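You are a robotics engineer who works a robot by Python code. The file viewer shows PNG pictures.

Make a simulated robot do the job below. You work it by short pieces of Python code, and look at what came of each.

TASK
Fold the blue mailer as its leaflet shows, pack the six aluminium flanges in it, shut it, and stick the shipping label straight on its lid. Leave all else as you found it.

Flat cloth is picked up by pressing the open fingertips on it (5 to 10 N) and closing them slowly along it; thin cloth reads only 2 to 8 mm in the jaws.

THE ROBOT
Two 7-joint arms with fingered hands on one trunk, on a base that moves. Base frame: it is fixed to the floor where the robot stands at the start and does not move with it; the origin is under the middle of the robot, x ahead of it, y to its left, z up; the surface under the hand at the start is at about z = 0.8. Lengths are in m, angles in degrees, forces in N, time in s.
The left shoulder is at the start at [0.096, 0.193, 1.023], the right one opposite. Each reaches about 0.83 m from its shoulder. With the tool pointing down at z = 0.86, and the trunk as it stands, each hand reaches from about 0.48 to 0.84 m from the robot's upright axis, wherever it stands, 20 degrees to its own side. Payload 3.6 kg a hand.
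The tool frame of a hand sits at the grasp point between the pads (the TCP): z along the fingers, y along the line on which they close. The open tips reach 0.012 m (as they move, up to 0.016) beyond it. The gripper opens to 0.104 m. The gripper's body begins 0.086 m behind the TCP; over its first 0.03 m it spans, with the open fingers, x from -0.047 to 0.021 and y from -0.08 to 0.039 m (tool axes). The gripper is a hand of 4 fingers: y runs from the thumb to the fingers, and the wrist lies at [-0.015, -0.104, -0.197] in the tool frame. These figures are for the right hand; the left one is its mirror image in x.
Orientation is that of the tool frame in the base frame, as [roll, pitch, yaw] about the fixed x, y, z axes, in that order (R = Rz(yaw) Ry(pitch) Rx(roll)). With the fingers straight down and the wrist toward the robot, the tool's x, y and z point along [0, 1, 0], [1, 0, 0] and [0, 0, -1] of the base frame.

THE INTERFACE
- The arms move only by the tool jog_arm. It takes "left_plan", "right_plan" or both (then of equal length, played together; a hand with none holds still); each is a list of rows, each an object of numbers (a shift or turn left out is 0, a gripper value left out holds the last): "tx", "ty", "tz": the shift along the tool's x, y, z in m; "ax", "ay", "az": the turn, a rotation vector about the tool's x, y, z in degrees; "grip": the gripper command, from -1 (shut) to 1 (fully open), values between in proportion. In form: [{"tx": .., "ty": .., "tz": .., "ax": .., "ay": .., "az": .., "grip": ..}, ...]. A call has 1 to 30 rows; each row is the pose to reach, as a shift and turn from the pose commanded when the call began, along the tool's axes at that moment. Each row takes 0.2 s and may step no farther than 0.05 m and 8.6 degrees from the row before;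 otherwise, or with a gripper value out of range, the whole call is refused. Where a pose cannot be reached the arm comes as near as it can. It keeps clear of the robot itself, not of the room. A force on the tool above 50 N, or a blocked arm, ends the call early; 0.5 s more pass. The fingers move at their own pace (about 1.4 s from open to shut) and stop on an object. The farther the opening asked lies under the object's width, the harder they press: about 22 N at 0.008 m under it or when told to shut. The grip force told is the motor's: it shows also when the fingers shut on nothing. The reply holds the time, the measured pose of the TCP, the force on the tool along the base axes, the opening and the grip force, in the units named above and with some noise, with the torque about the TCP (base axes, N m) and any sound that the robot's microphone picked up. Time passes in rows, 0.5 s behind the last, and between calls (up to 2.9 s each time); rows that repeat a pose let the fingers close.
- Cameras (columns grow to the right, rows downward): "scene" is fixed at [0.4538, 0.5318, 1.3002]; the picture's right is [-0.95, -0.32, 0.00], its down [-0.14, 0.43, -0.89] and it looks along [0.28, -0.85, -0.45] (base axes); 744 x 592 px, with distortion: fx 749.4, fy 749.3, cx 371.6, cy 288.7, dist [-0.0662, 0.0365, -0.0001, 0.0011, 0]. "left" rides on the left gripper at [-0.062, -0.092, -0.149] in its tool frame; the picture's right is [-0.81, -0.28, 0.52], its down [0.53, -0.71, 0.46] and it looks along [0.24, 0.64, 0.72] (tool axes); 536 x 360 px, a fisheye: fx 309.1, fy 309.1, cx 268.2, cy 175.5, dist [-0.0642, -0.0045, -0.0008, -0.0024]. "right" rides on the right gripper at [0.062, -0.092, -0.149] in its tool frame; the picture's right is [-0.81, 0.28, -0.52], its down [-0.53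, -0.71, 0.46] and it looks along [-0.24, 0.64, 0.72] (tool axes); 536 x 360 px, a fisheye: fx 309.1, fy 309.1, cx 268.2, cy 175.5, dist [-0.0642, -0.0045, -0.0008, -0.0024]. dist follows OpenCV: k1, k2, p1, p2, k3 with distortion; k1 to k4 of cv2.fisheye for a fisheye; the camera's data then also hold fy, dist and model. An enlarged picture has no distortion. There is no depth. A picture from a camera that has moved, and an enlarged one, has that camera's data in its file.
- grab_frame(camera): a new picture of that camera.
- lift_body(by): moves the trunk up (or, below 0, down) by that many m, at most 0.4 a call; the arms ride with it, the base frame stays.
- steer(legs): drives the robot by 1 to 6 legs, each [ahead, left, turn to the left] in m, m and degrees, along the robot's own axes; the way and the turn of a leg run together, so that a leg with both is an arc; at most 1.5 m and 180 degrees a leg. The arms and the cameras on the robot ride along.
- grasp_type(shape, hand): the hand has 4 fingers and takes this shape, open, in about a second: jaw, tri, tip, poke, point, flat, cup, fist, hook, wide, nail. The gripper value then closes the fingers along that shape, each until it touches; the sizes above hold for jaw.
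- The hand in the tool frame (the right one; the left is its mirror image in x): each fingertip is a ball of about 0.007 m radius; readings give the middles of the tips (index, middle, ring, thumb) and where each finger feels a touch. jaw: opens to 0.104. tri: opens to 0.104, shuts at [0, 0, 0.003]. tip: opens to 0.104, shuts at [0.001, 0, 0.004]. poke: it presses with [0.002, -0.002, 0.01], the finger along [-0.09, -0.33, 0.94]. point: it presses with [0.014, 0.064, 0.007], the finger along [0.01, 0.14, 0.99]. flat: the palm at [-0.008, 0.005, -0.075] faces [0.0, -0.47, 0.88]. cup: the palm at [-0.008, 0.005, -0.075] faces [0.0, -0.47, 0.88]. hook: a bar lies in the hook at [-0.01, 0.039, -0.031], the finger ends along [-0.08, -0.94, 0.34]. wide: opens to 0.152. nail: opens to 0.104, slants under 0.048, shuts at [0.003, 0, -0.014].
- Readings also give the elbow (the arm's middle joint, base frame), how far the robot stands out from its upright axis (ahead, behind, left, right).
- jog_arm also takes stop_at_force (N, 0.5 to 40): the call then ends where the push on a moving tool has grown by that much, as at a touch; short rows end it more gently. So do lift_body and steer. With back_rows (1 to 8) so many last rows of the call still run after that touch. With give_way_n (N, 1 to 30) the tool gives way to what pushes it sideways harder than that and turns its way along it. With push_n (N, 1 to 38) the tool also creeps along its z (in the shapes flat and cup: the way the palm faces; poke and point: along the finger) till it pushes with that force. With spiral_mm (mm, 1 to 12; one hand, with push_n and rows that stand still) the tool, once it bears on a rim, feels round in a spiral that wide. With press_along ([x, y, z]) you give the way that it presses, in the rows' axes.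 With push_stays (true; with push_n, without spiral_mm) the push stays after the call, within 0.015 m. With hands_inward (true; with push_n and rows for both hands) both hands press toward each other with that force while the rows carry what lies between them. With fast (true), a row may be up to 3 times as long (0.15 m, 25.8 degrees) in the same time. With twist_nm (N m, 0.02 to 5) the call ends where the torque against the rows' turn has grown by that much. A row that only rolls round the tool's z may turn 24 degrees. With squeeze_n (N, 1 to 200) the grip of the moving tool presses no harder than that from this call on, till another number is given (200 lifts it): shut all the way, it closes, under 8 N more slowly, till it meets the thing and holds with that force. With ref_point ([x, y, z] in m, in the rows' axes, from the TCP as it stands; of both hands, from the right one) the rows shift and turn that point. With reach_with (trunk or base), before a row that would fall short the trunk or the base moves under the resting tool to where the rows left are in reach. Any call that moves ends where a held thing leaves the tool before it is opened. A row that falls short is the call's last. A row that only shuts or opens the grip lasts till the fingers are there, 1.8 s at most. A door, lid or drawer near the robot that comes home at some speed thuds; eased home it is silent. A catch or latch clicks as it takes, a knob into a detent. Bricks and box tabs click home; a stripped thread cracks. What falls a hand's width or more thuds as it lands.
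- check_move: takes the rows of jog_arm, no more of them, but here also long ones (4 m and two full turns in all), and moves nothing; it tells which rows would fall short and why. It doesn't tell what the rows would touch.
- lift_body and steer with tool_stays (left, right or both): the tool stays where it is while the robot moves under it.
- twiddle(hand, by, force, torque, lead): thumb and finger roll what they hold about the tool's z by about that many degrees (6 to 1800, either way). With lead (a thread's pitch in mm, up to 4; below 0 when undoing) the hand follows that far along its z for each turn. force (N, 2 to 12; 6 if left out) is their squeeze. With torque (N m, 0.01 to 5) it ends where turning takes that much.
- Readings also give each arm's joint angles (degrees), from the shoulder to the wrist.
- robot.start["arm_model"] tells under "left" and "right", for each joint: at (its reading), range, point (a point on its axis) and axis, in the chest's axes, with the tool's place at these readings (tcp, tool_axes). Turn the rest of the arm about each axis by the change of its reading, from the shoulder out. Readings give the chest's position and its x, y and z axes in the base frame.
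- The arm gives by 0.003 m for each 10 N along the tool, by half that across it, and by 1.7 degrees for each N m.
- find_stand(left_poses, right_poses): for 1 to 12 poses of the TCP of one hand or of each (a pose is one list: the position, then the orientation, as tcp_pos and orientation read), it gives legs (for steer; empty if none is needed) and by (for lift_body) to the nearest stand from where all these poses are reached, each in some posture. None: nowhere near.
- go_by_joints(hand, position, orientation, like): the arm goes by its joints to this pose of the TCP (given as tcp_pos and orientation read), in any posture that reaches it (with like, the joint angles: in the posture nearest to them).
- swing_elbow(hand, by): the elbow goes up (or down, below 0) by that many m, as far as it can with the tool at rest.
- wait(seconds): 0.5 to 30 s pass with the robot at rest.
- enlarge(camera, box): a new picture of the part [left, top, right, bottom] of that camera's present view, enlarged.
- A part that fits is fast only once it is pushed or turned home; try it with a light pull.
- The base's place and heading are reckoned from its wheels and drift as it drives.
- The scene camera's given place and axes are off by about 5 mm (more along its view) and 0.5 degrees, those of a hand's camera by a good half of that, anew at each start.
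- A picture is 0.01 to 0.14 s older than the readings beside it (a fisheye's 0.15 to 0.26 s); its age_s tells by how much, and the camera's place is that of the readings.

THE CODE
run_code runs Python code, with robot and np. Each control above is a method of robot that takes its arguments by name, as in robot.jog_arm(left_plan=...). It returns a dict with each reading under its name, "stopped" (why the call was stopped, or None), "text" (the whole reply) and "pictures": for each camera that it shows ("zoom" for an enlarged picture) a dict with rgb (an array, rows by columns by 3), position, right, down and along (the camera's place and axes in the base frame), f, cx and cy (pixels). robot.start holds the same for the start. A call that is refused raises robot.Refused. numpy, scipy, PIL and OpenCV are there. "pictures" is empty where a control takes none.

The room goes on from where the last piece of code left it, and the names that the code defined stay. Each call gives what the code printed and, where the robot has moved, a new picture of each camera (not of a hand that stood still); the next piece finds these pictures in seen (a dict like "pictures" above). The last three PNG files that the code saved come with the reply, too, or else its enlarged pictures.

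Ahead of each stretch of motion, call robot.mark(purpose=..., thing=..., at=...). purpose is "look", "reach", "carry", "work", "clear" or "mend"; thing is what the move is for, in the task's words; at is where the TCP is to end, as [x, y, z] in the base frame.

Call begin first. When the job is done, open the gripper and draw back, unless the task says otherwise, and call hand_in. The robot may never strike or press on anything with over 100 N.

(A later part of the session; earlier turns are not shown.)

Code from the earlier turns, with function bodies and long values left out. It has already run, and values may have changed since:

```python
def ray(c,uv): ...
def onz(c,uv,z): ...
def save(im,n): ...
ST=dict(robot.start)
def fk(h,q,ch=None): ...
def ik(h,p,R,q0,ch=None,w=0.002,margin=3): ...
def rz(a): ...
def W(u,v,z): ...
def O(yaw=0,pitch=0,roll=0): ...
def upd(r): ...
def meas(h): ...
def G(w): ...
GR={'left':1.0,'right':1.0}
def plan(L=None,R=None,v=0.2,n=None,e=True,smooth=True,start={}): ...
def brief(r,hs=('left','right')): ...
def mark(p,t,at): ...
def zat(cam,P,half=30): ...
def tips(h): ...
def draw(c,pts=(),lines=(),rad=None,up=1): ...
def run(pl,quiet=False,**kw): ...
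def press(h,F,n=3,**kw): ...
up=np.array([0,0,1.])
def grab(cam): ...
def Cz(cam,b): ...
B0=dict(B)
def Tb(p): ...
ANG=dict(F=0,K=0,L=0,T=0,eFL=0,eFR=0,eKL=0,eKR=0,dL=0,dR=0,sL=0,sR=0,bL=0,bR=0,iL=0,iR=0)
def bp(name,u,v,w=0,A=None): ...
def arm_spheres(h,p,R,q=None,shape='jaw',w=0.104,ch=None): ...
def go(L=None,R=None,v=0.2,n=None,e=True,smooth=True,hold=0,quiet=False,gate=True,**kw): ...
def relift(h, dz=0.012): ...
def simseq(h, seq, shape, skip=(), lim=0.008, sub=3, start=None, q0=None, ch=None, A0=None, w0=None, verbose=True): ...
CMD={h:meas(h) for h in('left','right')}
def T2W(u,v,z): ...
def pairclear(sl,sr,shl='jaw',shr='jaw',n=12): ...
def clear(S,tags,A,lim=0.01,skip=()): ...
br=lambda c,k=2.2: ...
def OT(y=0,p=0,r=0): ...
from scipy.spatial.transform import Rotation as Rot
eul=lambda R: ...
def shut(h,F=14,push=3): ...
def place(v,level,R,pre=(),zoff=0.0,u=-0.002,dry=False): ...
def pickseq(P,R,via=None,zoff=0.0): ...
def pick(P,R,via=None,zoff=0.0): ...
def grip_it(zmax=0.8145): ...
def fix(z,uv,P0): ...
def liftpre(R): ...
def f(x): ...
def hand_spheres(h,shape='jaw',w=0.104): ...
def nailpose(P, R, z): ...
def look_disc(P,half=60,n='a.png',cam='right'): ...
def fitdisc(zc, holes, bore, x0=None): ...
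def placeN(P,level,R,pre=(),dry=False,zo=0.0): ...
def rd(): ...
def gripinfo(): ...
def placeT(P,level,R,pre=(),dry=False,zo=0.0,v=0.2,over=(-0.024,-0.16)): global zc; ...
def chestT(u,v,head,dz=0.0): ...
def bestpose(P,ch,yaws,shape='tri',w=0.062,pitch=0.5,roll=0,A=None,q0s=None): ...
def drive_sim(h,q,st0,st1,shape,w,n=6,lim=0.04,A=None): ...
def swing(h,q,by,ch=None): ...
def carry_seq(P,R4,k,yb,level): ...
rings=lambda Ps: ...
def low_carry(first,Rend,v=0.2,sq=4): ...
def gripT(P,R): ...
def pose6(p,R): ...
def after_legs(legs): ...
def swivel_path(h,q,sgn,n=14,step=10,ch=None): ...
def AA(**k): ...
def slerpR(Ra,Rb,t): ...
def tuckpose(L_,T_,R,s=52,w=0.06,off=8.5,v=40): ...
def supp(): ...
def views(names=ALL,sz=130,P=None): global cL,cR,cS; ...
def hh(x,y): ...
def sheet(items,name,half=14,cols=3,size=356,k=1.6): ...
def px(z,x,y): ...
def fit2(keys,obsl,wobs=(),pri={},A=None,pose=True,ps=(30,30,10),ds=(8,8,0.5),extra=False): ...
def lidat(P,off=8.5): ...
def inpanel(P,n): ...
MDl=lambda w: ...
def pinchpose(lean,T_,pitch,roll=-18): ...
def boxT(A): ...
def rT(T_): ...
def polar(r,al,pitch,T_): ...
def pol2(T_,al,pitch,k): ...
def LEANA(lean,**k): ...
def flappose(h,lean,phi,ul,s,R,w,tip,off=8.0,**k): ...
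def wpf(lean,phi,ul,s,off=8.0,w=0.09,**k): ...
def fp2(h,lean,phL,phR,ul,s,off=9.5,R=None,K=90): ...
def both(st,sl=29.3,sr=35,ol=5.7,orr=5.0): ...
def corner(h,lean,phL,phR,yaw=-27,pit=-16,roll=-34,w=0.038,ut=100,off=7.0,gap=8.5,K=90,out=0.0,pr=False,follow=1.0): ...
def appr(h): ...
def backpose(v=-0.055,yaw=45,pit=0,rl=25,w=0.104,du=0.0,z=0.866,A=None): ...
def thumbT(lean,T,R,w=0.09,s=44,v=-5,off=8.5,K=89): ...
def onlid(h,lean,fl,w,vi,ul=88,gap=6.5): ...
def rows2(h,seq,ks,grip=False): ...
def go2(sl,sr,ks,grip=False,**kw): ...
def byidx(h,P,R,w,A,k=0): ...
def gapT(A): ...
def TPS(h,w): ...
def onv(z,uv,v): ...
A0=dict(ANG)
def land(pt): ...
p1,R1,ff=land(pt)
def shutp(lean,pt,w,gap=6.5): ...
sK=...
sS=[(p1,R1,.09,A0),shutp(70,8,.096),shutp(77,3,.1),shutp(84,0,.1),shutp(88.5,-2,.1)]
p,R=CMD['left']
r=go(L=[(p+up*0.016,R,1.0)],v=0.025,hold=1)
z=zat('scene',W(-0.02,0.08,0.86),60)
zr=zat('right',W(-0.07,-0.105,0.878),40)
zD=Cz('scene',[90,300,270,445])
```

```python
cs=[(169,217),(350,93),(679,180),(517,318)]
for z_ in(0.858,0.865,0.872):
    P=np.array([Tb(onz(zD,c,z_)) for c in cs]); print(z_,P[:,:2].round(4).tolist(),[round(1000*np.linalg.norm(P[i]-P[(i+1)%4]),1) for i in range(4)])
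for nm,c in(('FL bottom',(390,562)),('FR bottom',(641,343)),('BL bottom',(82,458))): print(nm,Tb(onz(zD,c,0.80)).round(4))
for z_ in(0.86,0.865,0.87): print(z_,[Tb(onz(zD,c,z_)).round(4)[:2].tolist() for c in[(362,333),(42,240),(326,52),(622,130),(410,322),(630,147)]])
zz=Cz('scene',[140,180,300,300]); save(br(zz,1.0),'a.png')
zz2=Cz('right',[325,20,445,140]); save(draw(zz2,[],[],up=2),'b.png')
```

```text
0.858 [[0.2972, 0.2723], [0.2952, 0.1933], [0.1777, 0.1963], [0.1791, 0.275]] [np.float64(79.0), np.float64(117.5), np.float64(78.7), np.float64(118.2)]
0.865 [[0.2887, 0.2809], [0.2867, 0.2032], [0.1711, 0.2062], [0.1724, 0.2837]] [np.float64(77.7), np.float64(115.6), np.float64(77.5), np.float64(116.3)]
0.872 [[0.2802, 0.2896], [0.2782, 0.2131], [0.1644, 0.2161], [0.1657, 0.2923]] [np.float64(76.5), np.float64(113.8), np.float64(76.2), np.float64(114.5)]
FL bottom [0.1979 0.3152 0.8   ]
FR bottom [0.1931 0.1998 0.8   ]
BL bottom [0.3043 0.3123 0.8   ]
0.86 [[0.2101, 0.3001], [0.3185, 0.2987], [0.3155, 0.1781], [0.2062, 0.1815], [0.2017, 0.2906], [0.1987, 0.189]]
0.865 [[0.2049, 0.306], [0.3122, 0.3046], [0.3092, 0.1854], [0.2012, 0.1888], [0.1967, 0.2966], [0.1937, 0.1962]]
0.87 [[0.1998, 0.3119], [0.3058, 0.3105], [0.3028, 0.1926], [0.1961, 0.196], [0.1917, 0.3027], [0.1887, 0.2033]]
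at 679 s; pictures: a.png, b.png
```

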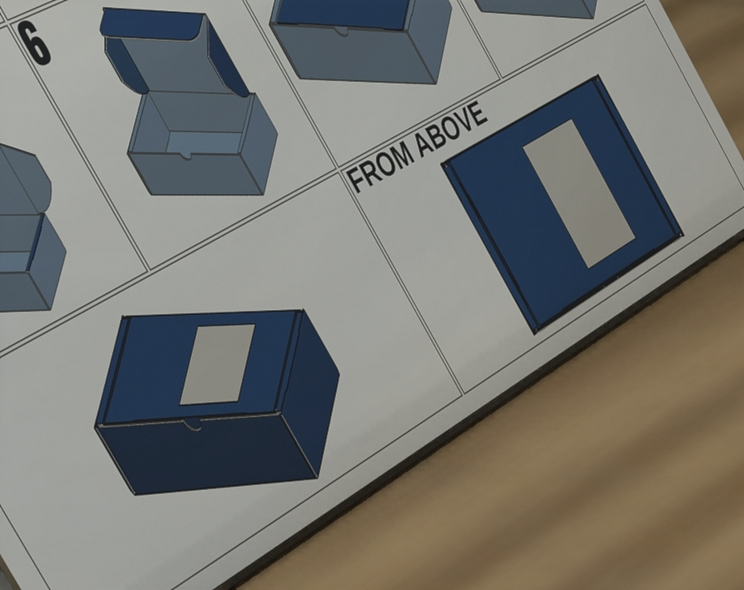

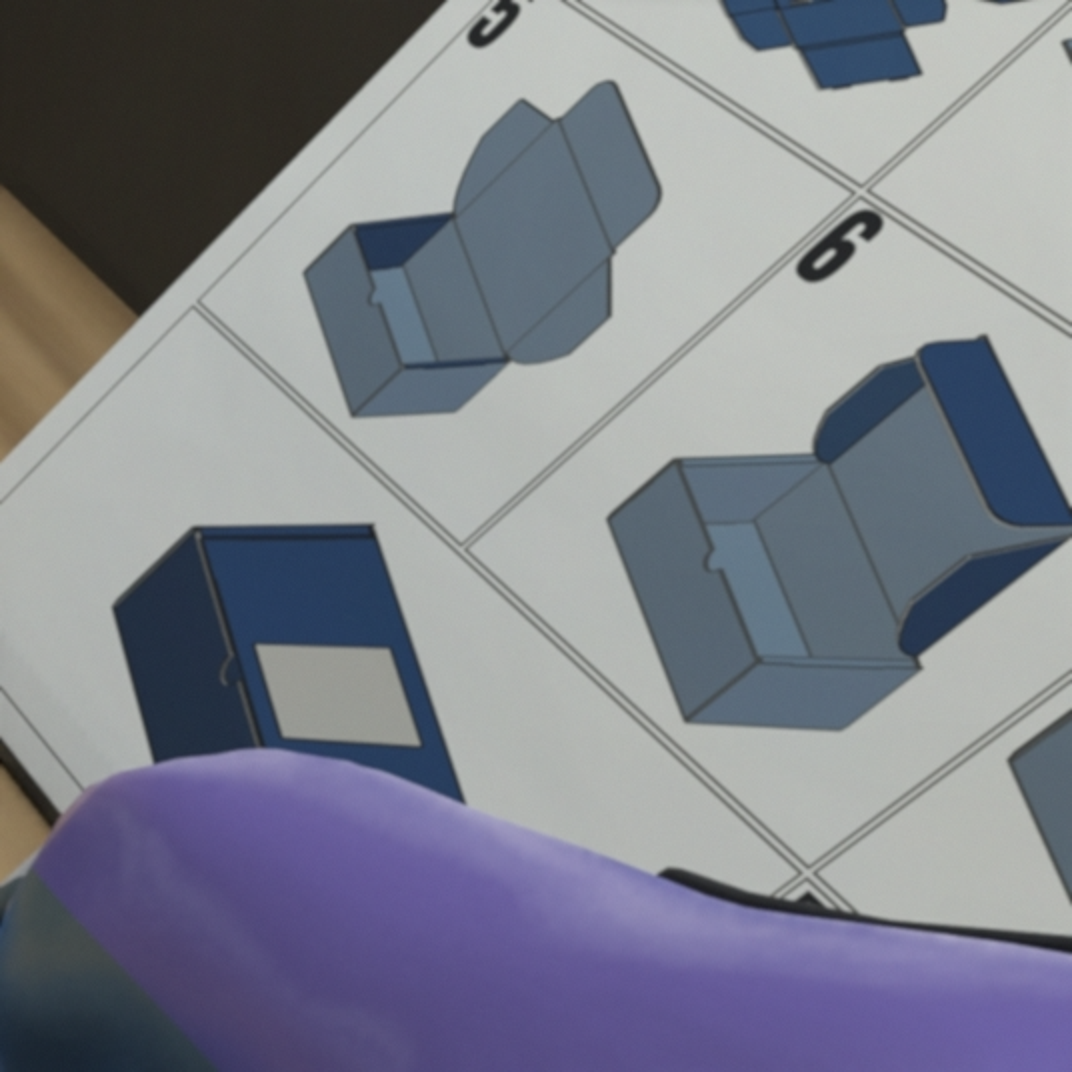

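```python
ANG.update(AA(K=90.5,L=90.5,T=88,dL=88,dR=88))
LABz=0.872; Ln=np.array([0.165,0.2542]); Lyaw=-1.4
def RB(yaw,dn,tb=True): return (OT if tb else O)(yaw,90-dn,0)@rz(180)
qL=np.array(ST['left_joint angles'],float)
for dn in(6,10,14):
  for dy in(0,-10):
    R=RB(Lyaw+dy,dn); p=T2W(Ln[0]+0.0105,Ln[1],LABz)-R@[0,0,0.0035]
    best=None
    for q0 in([90,40,-60,110,20,-40,-100],[90,40,-60,110,120,-40,-160],[70,30,-30,100,60,-60,-100]):
        q,e,ea=ik('left',p,R,np.array(q0,float)); 
        S,t=arm_spheres('left',p,R,q,'tri',0.026); R2=RB(dy,18,False); p2=W(-0.047,-0.02,0.906); q2,e2,_=ik('left',p2,R2,q); S2,t2=arm_spheres('left',p2,R2,q2,'tri',0.0)
        print(dn,dy,'%.3f'%e,q.round(0).astype(int).tolist(),{k:v for k,v in clear(S,t,ANG,0.03).items() if 'disp' not in k},'| box %.3f'%e2,q2.round(0).astype(int).tolist(),clear(S2,t2,ANG,0.006))
```

```text
6 0 0.000 [91, 44, -74, 102, 27, -64, -116] {} | box 0.000 [96, -8, -78, 91, 29, -103, -97] {}
6 0 0.000 [85, 42, -66, 102, 25, -66, -120] {} | box 0.000 [92, -9, -74, 91, 23, -105, -101] {}
6 0 0.000 [77, 39, -54, 102, 22, -69, -128] {} | box 0.000 [86, -11, -68, 91, 15, -107, -108] {}
6 -10 0.000 [92, 49, -75, 102, 34, -54, -126] {} | box 0.000 [99, -2, -81, 96, 34, -97, -101] {}
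6 -10 0.000 [83, 46, -63, 102, 33, -57, -133] {} | box 0.000 [92, -4, -74, 96, 27, -101, -108] {}
6 -10 0.000 [76, 43, -52, 102, 31, -61, -140] {} | box 0.000 [90, -5, -72, 96, 24, -102, -111] {}
10 0 0.000 [93, 43, -73, 101, 33, -66, -119] {} | box 0.000 [98, -7, -79, 91, 30, -102, -96] {}
10 0 0.000 [89, 42, -69, 101, 32, -68, -121] {} | box 0.000 [95, -8, -76, 91, 27, -104, -98] {}
10 0 0.000 [79, 38, -55, 101, 27, -72, -130] {} | box 0.000 [89, -10, -71, 91, 19, -106, -104] {}
10 -10 0.000 [94, 48, -75, 101, 40, -57, -130] {} | box 0.000 [99, -2, -81, 96, 34, -96, -101] {}
10 -10 0.000 [88, 46, -67, 101, 39, -60, -134] {} | box 0.000 [95, -3, -76, 96, 30, -99, -105] {}
10 -10 0.000 [78, 42, -53, 101, 36, -65, -142] {} | box 0.000 [89, -5, -71, 96, 23, -102, -111] {}
14 0 0.000 [94, 42, -73, 99, 38, -69, -122] {} | box 0.000 [98, -7, -80, 91, 31, -102, -95] {}
14 0 0.000 [94, 42, -72, 99, 38, -69, -122] {} | box 0.000 [98, -7, -79, 91, 31, -102, -95] {}
14 0 0.000 [82, 37, -55, 99, 32, -75, -132] {} | box 0.000 [90, -9, -72, 91, 21, -106, -103] {}
14 -10 0.000 [95, 46, -74, 99, 45, -61, -134] {} | box 0.000 [99, -2, -81, 96, 34, -96, -101] {}
14 -10 0.000 [93, 46, -71, 99, 44, -62, -135] {} | box 0.000 [98, -2, -79, 96, 32, -97, -103] {}
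14 -10 0.000 [81, 41, -53, 99, 40, -69, -144] {} | box 0.000 [87, -5, -70, 96, 21, -103, -113] {}
at 679 s; pictures: none, as the robot has not moved
```

```python
RG_=RB(Lyaw-10,5); pG=T2W(Ln[0]+0.0105,Ln[1],LABz)-RG_@[0,0,0.0035]; pPre=pG-RG_[:,2]*0.04
qP,e,_=ik('left',pPre,RG_,np.array([92,49,-75,102,34,-54,-126.]))
p0,R0=CMD['left']; q1,_,_=ik('left',p0+up*0.035,R0,qL)
seqP=[]
for t,dz in[(0,0),(.12,.02),(.25,.03),(.4,.03),(.55,.025),(.7,.02),(.85,.012)]:
    tt=t; q=q1+(qP-q1)*tt; p,R,_,_=fk('left',q); d=(p0+up*0.035-fk('left',q1)[0]); seqP.append((p+d*(1-t)+up*dz,R,0.104+(0.028-0.104)*min(1,t*1.3),ANG))
seqP.append((pPre,RG_,0.028,ANG))
for x in seqP: print(Tb(x[0]).round(3),(x[1][:,2]).round(2))
simseq('left',seqP,'tri',lim=0.03,w0=.104)
pR,RR_=CMD['right']; print(pairclear(seqP,[(pR+up*1e-3,RR_)],'tri','tri'))
pl=plan(L=[(x[0],x[1],G(x[2])) for x in seqP],v=0.25,start=CMD); print(len(pl['left_plan']),robot.check_move(**pl)['text'])
```

```text
[ 0.043 -0.07   0.938] [-0.03 -0.05 -1.  ]
[ 0.062 -0.026  0.941] [ 0.1   0.1  -0.99]
[0.084 0.025 0.935] [ 0.29  0.23 -0.93]
[0.108 0.083 0.92 ] [ 0.53  0.31 -0.79]
[0.127 0.138 0.906] [ 0.76  0.29 -0.59]
[0.139 0.187 0.897] [ 0.92  0.17 -0.36]
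[0.142 0.229 0.889] [ 0.98 -0.03 -0.18]
[0.133 0.263 0.876] [ 0.95 -0.29 -0.09]
left ikerr 0.0000 [140, 42, -142, 112, 19, -39, -74] {'index/L': (16, 4.3), 'index/dL': (17, 4.3), 'index/sL': (12, 4.4), 'index/bL': (12, 4.4), 'index/iL': (14, 4.3), 'middle/L': (28, 4.3), 'index/eKL': (17, 4.4), 'middle/dL': (28, 4.3), 'middle/bL': (24, 4.4), 'middle/iL': (26, 4.3), 'middle/eKL': (28, 4.4), 'middle/sL': (24, 4.4), 'index/disp': (17, 7.0), 'middle/disp': (14, 6.8)}
[71, 74, 86, 100, 120, 144, 172, 205, 242, 278, 310, 342]
24 every row is in reach
left fingertips at the last pose, as now bent (base frame): [[0.772, -0.058, 0.811], [0.767, -0.075, 0.809], [0.758, -0.09, 0.809], [0.782, -0.067, 0.928]]
at 679 s; pictures: scene
```

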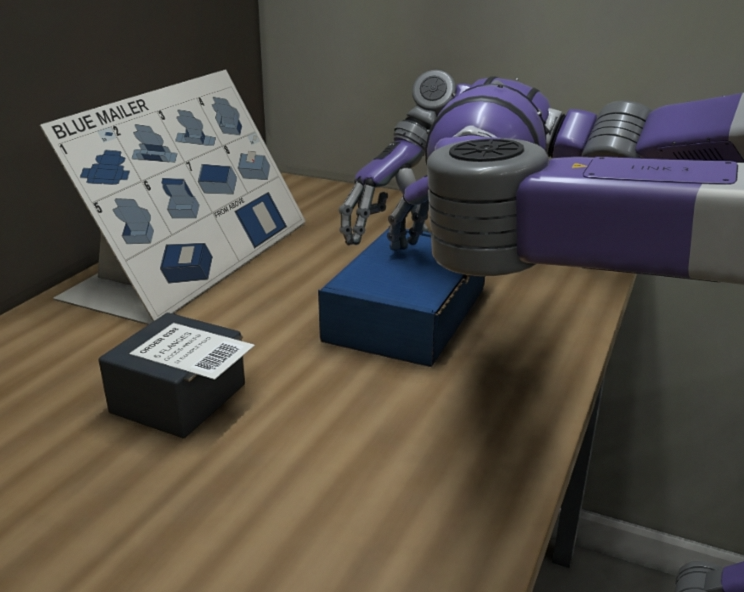

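```python
p0,R0=CMD['left']; pLift=T2W(0.05,-0.035,0.965); RLift=seqP[1][1]
q1,_,_=ik('left',pLift,RLift,qL); print(q1.round(0))
pPre=pG-RG_[:,2]*0.035+up*0.012
qP,e,_=ik('left',pPre,RG_,np.array([92,49,-75,102,34,-54,-126.])); print(qP.round(0),e)
for t in np.linspace(0,1,11):
    q=q1+(qP-q1)*t; p,R,_,_=fk('left',q); S,tg=arm_spheres('left',p,R,q,'tri',0.03); c=clear(S,tg,ANG,0.04); print(round(t,1),Tb(p).round(3),min(c.items(),key=lambda x:x[1]) if c else '')
R2=RB(-10,18,False); p2=W(-0.047,-0.02,0.906)
q,_,_=simseq('left',[(pG,RG_,.03,ANG),(pG+up*.05,RB(Lyaw-10,15),0.,ANG),(W(-0.04,0.12,0.95),R2,0.,ANG),(p2+up*.02,R2,0.,ANG),(p2,R2,0.,ANG)],'tri',start=(pPre,RG_),q0=qP,w0=.03,lim=0.01)
```

```text
[124.  11. -88.  94.  60. -73.  50.]
[  90.   54.  -74.  112.   31.  -56. -122.] 1.5492670848814167e-06
0.0 [ 0.05  -0.035  0.965] 
0.1 [ 0.067 -0.003  0.952] 
0.2 [0.084 0.03  0.94 ] 
0.3 [0.101 0.064 0.929] ('index/L', 35)
0.4 [0.116 0.097 0.92 ] ('index/sL', 23)
0.5 [0.129 0.13  0.912] ('index/sL', 29)
0.6 [0.138 0.161 0.905] 
0.7 [0.144 0.19  0.9  ] ('index/disp', 22)
0.8 [0.146 0.216 0.896] ('middle/disp', 13)
0.9 [0.144 0.24  0.892] ('middle/disp', 13)
1.0 [0.138 0.262 0.887] ('index/disp', 17)
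left ikerr 0.0000 [103, -2, -85, 96, 38, -94, -98] {'index/disp': (-8, 1.0), 'middle/disp': (-7, 0.7), 'index/F': (9, 5.0), 'middle/F': (8, 5.0)}
at 679 s; pictures: none, as the robot has not moved
```

```python
pPre=pG-RG_[:,2]*0.05+up*0.008
qP,e,_=ik('left',pPre,RG_,qP)
mark('reach','shipping label',pG)
r=upd(robot.grasp_type(shape='tri',hand='left')); GR['left']=1.0
p0,R0=CMD['left']
r=go(L=[(p0+up*0.03+(pLift-p0)*0.1,R0,G(0.07)),(pLift,RLift,G(0.03))],n=5)
eul=Rot.from_matrix(RG_).as_euler('xyz',degrees=True)
r=upd(robot.go_by_joints(hand='left',position=[float(x) for x in pPre],orientation=[float(x) for x in eul],like=[float(x) for x in qP])); brief(r,['left'])
CMD['left']=(pPre,RG_); print((meas('left')[0]-pPre).round(4),np.degrees(Rot.from_matrix(meas('left')[1]@RG_.T).as_rotvec()).round(2))
cL=grab('left'); save(draw(cL,list(tips('left')),[np.array([T2W(*c,LABz) for c in[(0.2802,0.2896),(0.2782,0.2131),(0.1644,0.2161),(0.1657,0.2923),(0.2802,0.2896)]])],up=2),'a.png')
```

```text
L uvz [-30.1  14.3 959.1] ypr [-35.5  -0.8   7.1] F [ 0.3 -0.2 -0.7] w 0.0331 gf 0.1 q [124, 11, -87, 93, 61, -73, 49] elb [-0.19  0.35  1.14]
  t | 681.0 | left joints allow a turn about the tool's z of: [100.0, -90.0]
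L uvz [ 39.  312.6 884. ] ypr [167.7 -85.2  -1.2] F [1.2 0.1 0.1] w 0.0314 gf 0.0 q [89, 56, -75, 115, 30, -56, -120] elb [-0.33  0.56  1.03]
  t | 684.6
[-0.0003 -0.0008 -0.0007] [ 0.04 -0.22 -0.07]
at 685 s; pictures: scene, left, a.png
```

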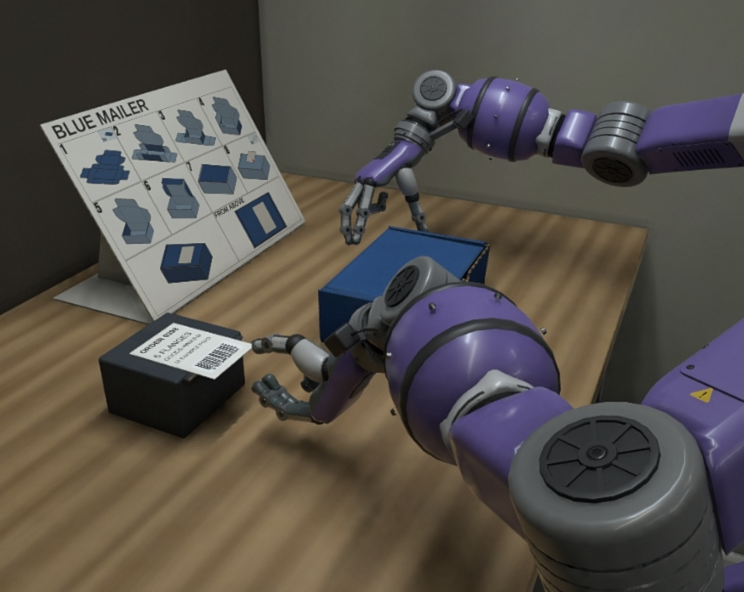

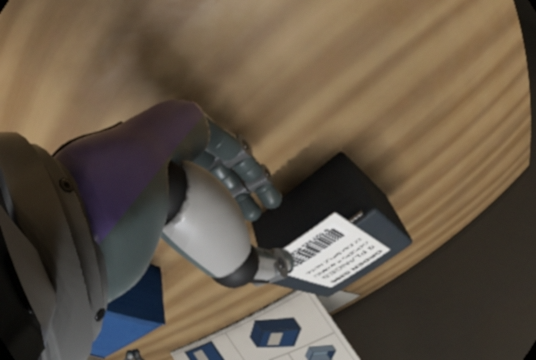

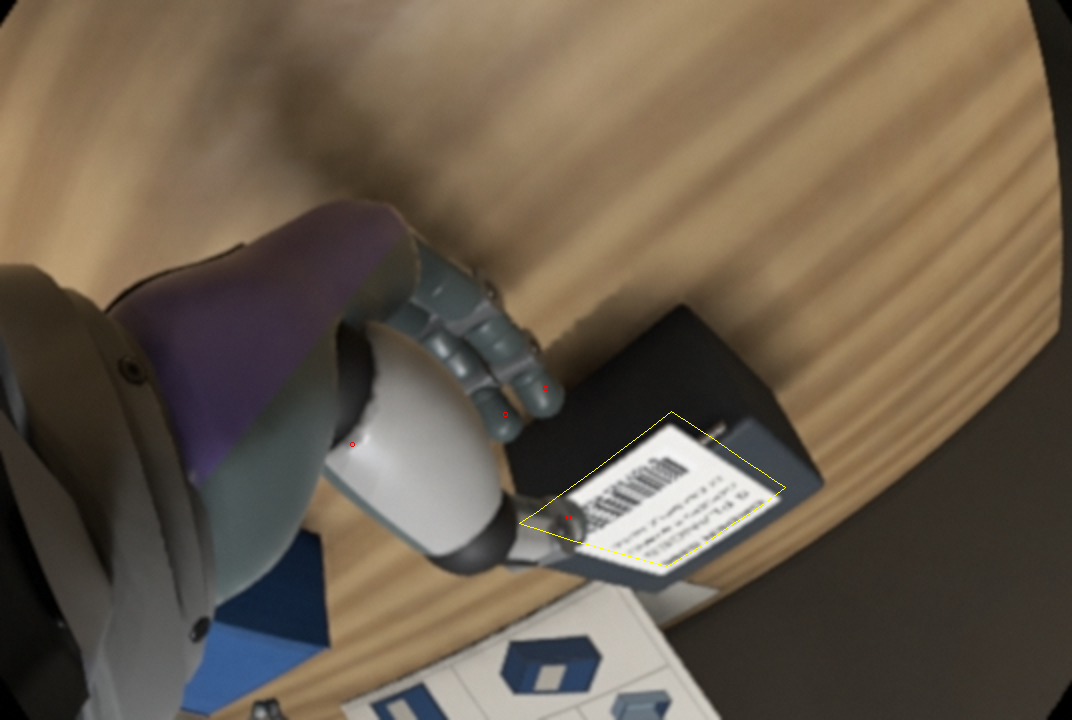

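```python
r=upd(robot.wait(seconds=0.5)); print(ST['left_fingertips'],[Tb(t).round(4).tolist() for t in tips('left')])
zLb=Cz('left',[235,170,405,310]); zSb=Cz('scene',[120,305,320,425])
Lc=[(0.2802,0.2896),(0.2782,0.2131),(0.1644,0.2161),(0.1657,0.2923)]
pl_=[np.array([T2W(*c,LABz) for c in Lc+Lc[:1]])]
save(draw(zLb,list(tips('left')),pl_,up=2),'a.png'); save(draw(zSb,list(tips('left')),pl_,up=2),'b.png')
```

```text
[[-0.0076, 0.022, 0.0042], [0.0086, 0.0219, 0.0042], [0.0246, -0.0066, -0.0548], [-0.0002, -0.023, 0.0035]] [[0.1269, 0.2709, 0.8618], [0.1237, 0.2551, 0.8619], [0.0653, 0.2505, 0.8953], [0.1285, 0.2631, 0.9067]]
at 685 s; pictures: scene, a.png, b.png
```

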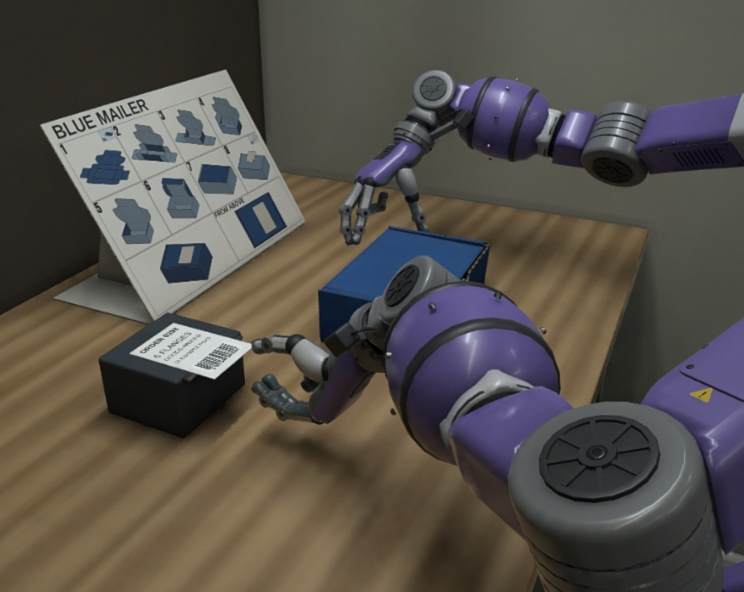

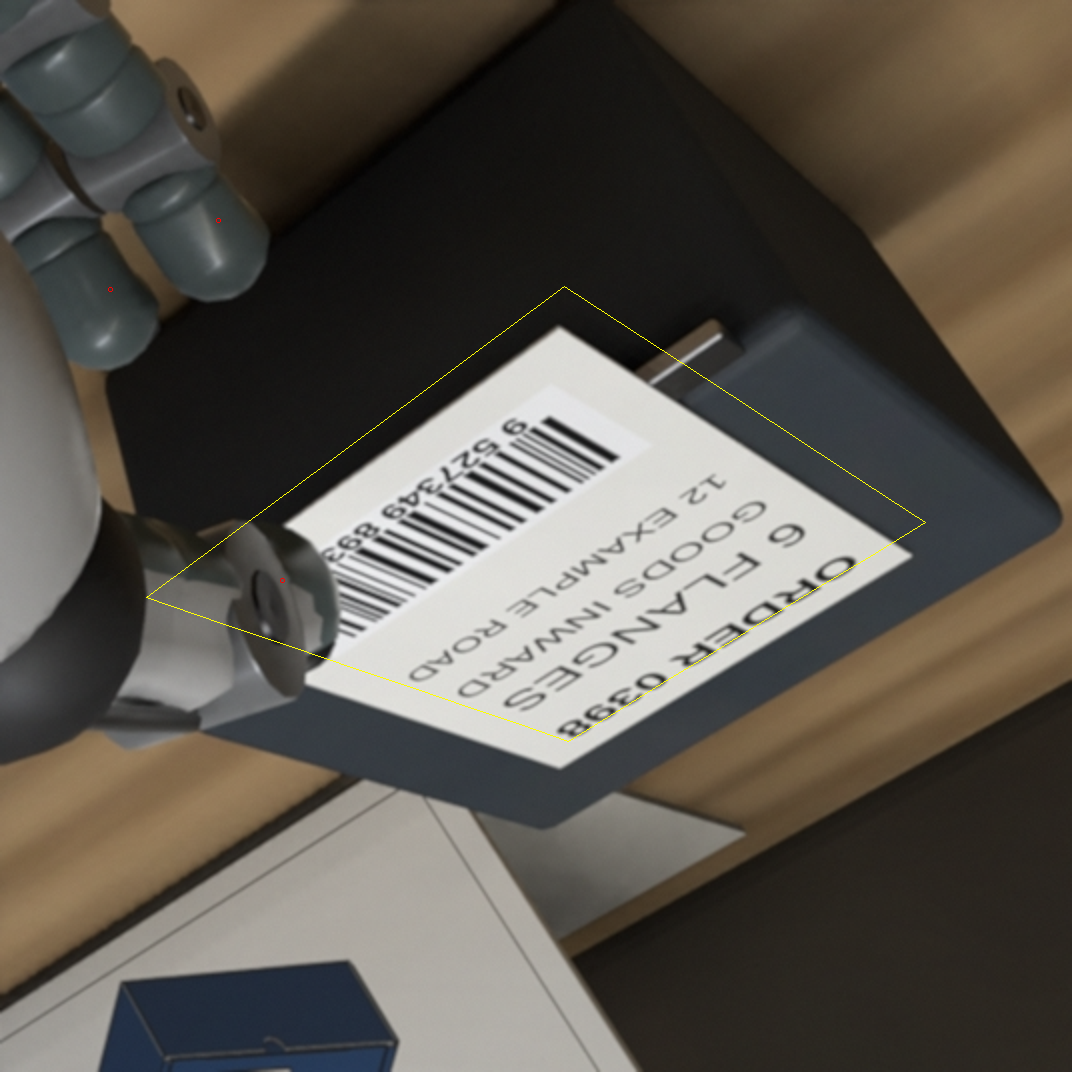

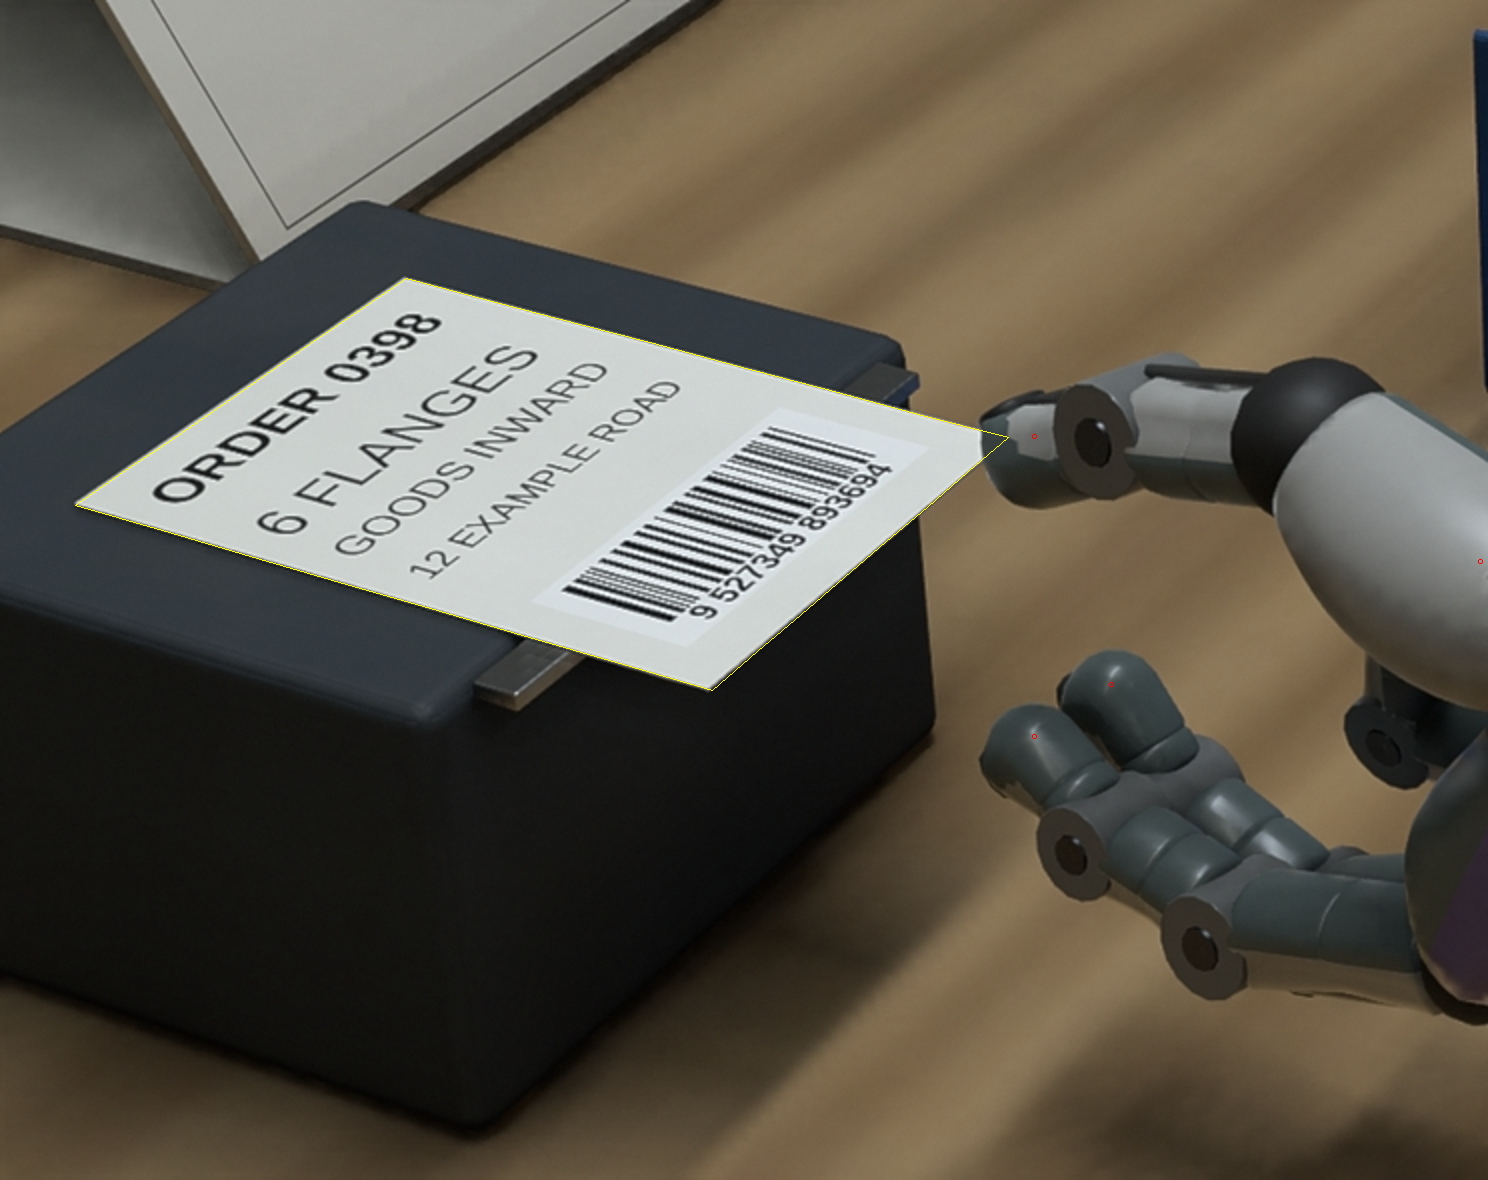

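```python
def tri2(obs):
    A_=np.zeros((3,3)); b_=np.zeros(3)
    for c,uv in obs:
        d=ray(c,uv); M=np.eye(3)-np.outer(d,d); A_+=M; b_+=M@c['position']
    P=np.linalg.solve(A_,b_); return P,[round(1000*np.linalg.norm(np.cross(P-c['position'],ray(c,uv))),1) for c,uv in obs]
Pc=[]
for nm,a,b in[('near-left',(559,326),(712,689)),('far-left',(912,555),(76,504)),('far-right',(562,770),(405,278)),('plate',(722,325),(518,703))]:
    P,res=tri2([(zLb,hh(a[0]+3,a[1]-25)),(zSb,hh(b[0]+2,b[1]-17))]); Pc.append(P); print(nm,Tb(P).round(4),res)
print([round(1000*np.linalg.norm(Pc[i]-Pc[i+1]),1) for i in range(2)])
d=Tb(Pc[1])-Tb(Pc[0]); print('yaw',np.degrees(np.arctan2(d[1],d[0])))
```

```text
near-left [0.166  0.291  0.8738] [np.float64(0.4), np.float64(0.4)]
far-left [0.282  0.2868 0.8722] [np.float64(0.8), np.float64(0.8)]
far-right [0.2799 0.2108 0.8725] [np.float64(1.0), np.float64(1.0)]
plate [0.1909 0.3024 0.8716] [np.float64(0.3), np.float64(0.3)]
[np.float64(116.1), np.float64(76.0)]
yaw -2.0756782355662904
at 685 s; pictures: none, as the robot has not moved
```

```python
pG=T2W(0.1765,0.253,0.873)-RG_@[0,0,0.004]
mark('reach','shipping label',pG)
r=go(L=[(pG-RG_[:,2]*0.024,RG_,G(0.026)),(pG,RG_,G(0.02))],v=0.06)
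print([Tb(t).round(4).tolist() for t in tips('left')])
r=run({'left_plan':[{'grip':-1.0}]*2},squeeze_n=10)
print(ST['left_fingertips'],[Tb(t).round(4).tolist() for t in tips('left')])
zSb=Cz('scene',[120,305,320,425]); save(draw(zSb,[],pl_,up=1),'b.png')
cL=grab('left'); save(draw(cL,[],pl_,up=2),'a.png')
```

```text
L uvz [ 88.7 303.9 874.6] ypr [169.  -85.2   0. ] F [ 0.1 -0.7 -0.4] w 0.0209 gf 0.0 q [91, 49, -75, 103, 32, -53, -125] elb [-0.3   0.54  1.02]
  t | 686.6 | left joints allow a turn about the tool's z of: [140.0, -220.0]
[[0.1763, 0.2625, 0.8579], [0.1723, 0.246, 0.8576], [0.1148, 0.2416, 0.8858], [0.1771, 0.2537, 0.8911]]
L uvz [ 88.1 303.5 874.7] ypr [169.  -85.3  -0. ] F [ 1.  -0.1  1.8] w 0.0006 gf 9.8 q [92, 49, -75, 103, 32, -53, -125] elb [-0.3   0.54  1.02]
  t | 688.3 | left_mean force: [0.04, -0.06, 0.73] | left_touch: [[-0.008, -0.0006, 0.0036], [0.0083, -0.0008, 0.0022], -, [0.0003, -0.0013, 0.0031]] | right_mean force: [-0.22, 0.1, -0.17] | left joints allow a turn about the tool's z of: [140.0, -220.0]
[[-0.0081, 0.0046, 0.0039], [0.0085, 0.0039, 0.0015], [0.0248, -0.0065, -0.0574], [0.0005, -0.0062, 0.0014]] [[0.177, 0.2618, 0.8698], [0.1715, 0.246, 0.8707], [0.1116, 0.2414, 0.8859], [0.1738, 0.2537, 0.8808]]
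at 688 s; pictures: scene, left, b.png, a.png
```

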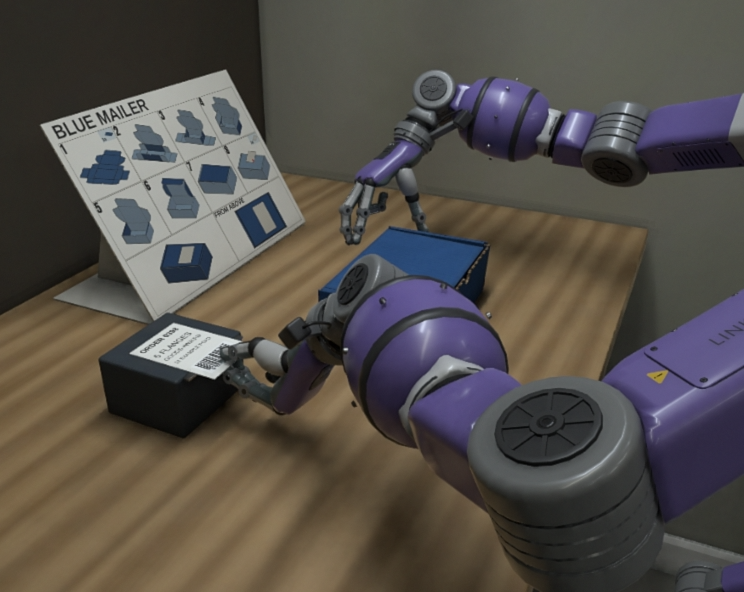

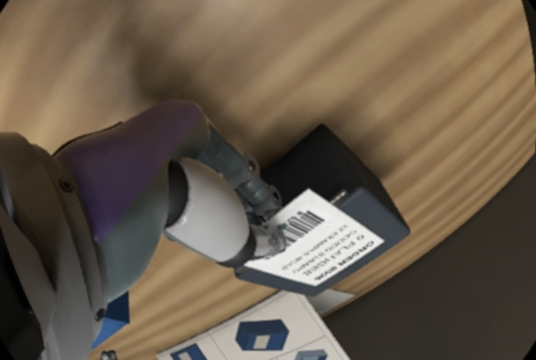

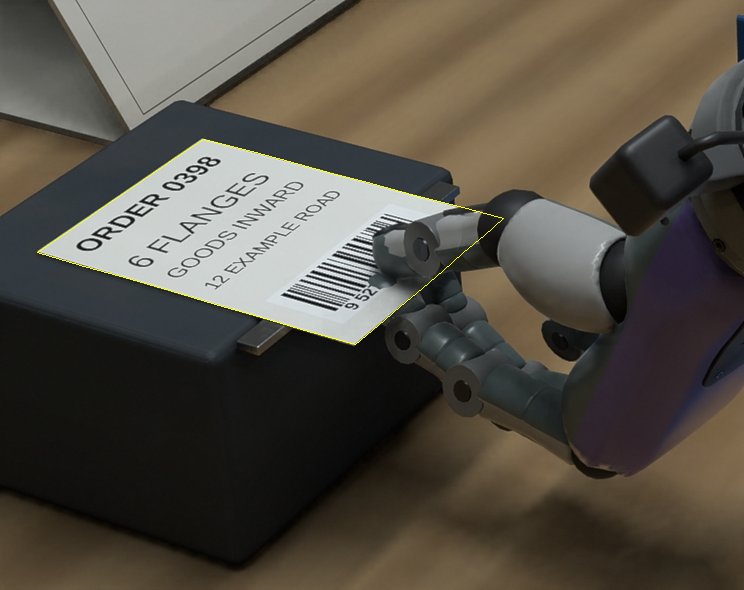

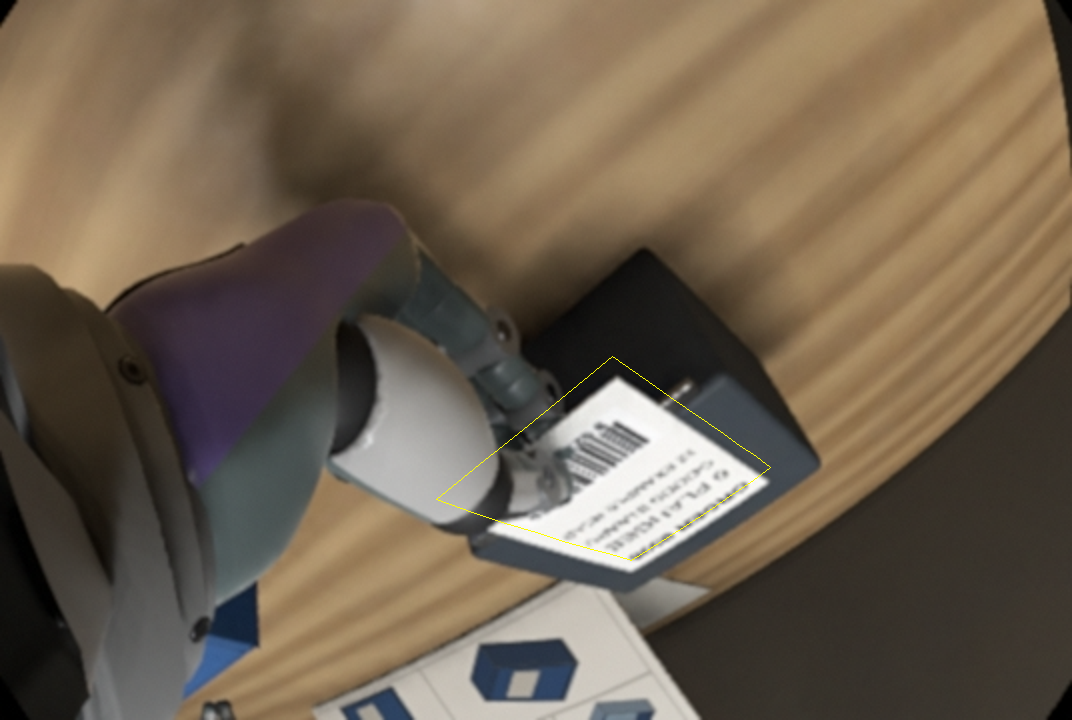

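```python
p,R=CMD['left']; fT=rz(B0['ang'])@np.array([1.,0,0]); lT=rz(B0['ang'])@np.array([0,1.,0])
def tiltR(R,a,ax): return Rot.from_rotvec(ax*np.radians(a)).as_matrix()@R
mark('carry','shipping label',p+up*0.03-fT*0.012)
r=go(L=[(p+up*0.012-fT*0.002,tiltR(R,4,lT)),(p+up*0.03-fT*0.012,tiltR(R,6,lT))],v=0.025,stop_at_force=7)
zSb=Cz('scene',[120,295,320,425]); save(draw(zSb,[],pl_,up=1),'b.png')
cL=grab('left'); save(draw(cL,[],[],up=2),'a.png')
```

```text
L uvz [ 76.3 302.8 903.3] ypr [174.3 -79.1   5.3] F [ 0.6 -0.1 -1.1] w 0.0 gf 9.9 q [97, 50, -74, 106, 44, -61, -129] elb [-0.29  0.54  1.05]
  t | 690.8 | left_touch: [[-0.0076, -0.0012, 0.0032], [0.01, -0.0009, 0.0028], -, [-0.0002, -0.0023, 0.0032]] | left joints allow a turn about the tool's z of: [140.0, -220.0]
at 691 s; pictures: scene, left, b.png, a.png
```

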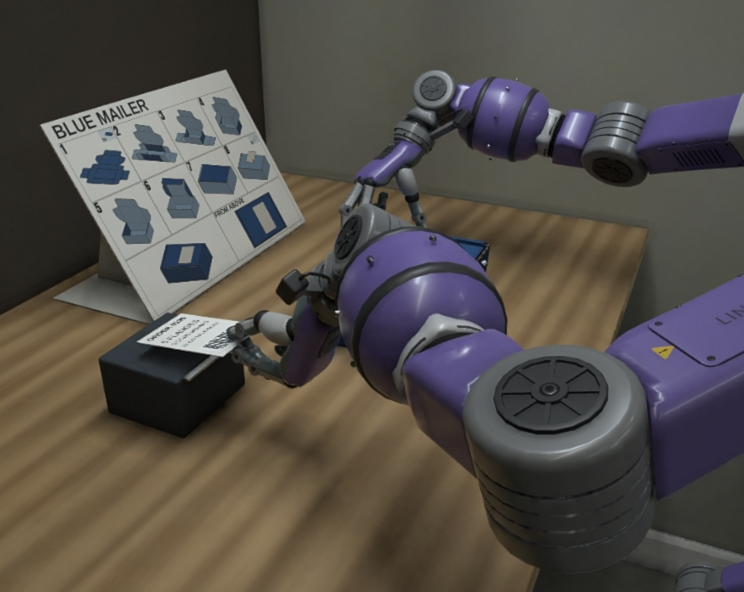

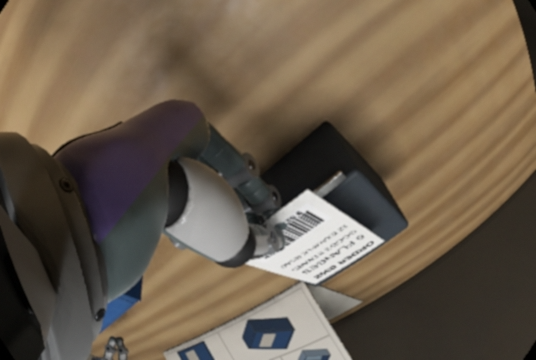

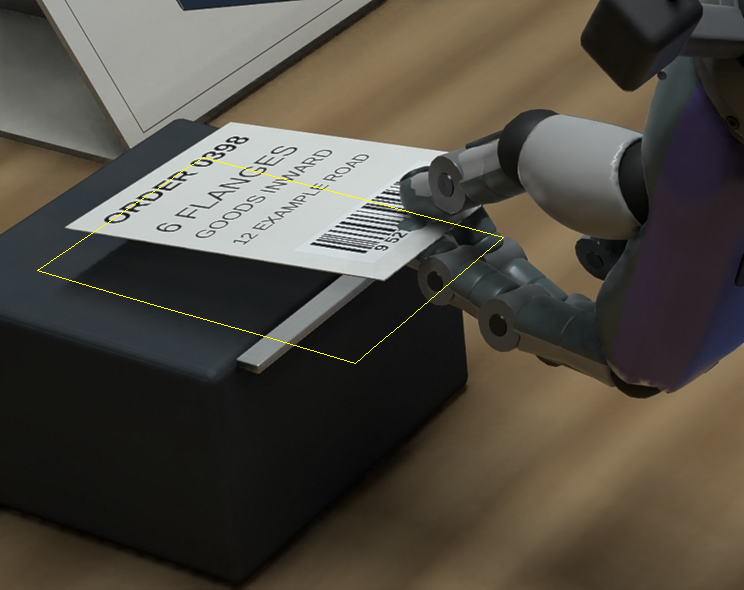

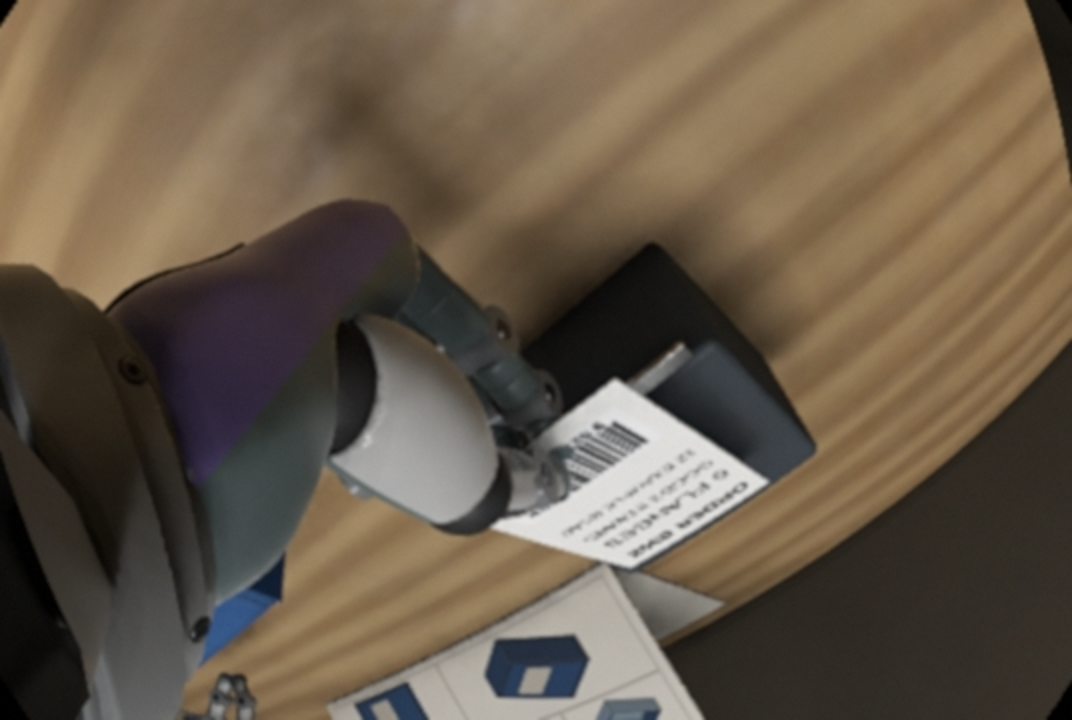

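```python
r=upd(robot.wait(seconds=0.5))
A=ANG
its=[('right',bp('L',298,-107,-1.5,A)),('right',bp('L',298,107,-1.5,A)),('right',bp('L',149,107,-1.5,A)),('right',bp('L',149,-107,-1.5,A)),('right',bp('F',-151,-115,0,A)),('right',bp('floor',-76,-120,-1.5,A)),('left',bp('sL',76,193,-1.5,A)),('scene',bp('F',-151,-115,0,A))]
zs=sheet(its,'a.png',half=22,cols=4,size=300,k=2.0)
zLb=Cz('left',[235,170,405,310]); zSb=Cz('scene',[120,295,270,400])
save(draw(zLb,[],[],up=1),'b.png'); save(draw(zSb,[],[],up=1),'c.png')
```

```text
at 691 s; pictures: scene, a.png, b.png, c.png
```

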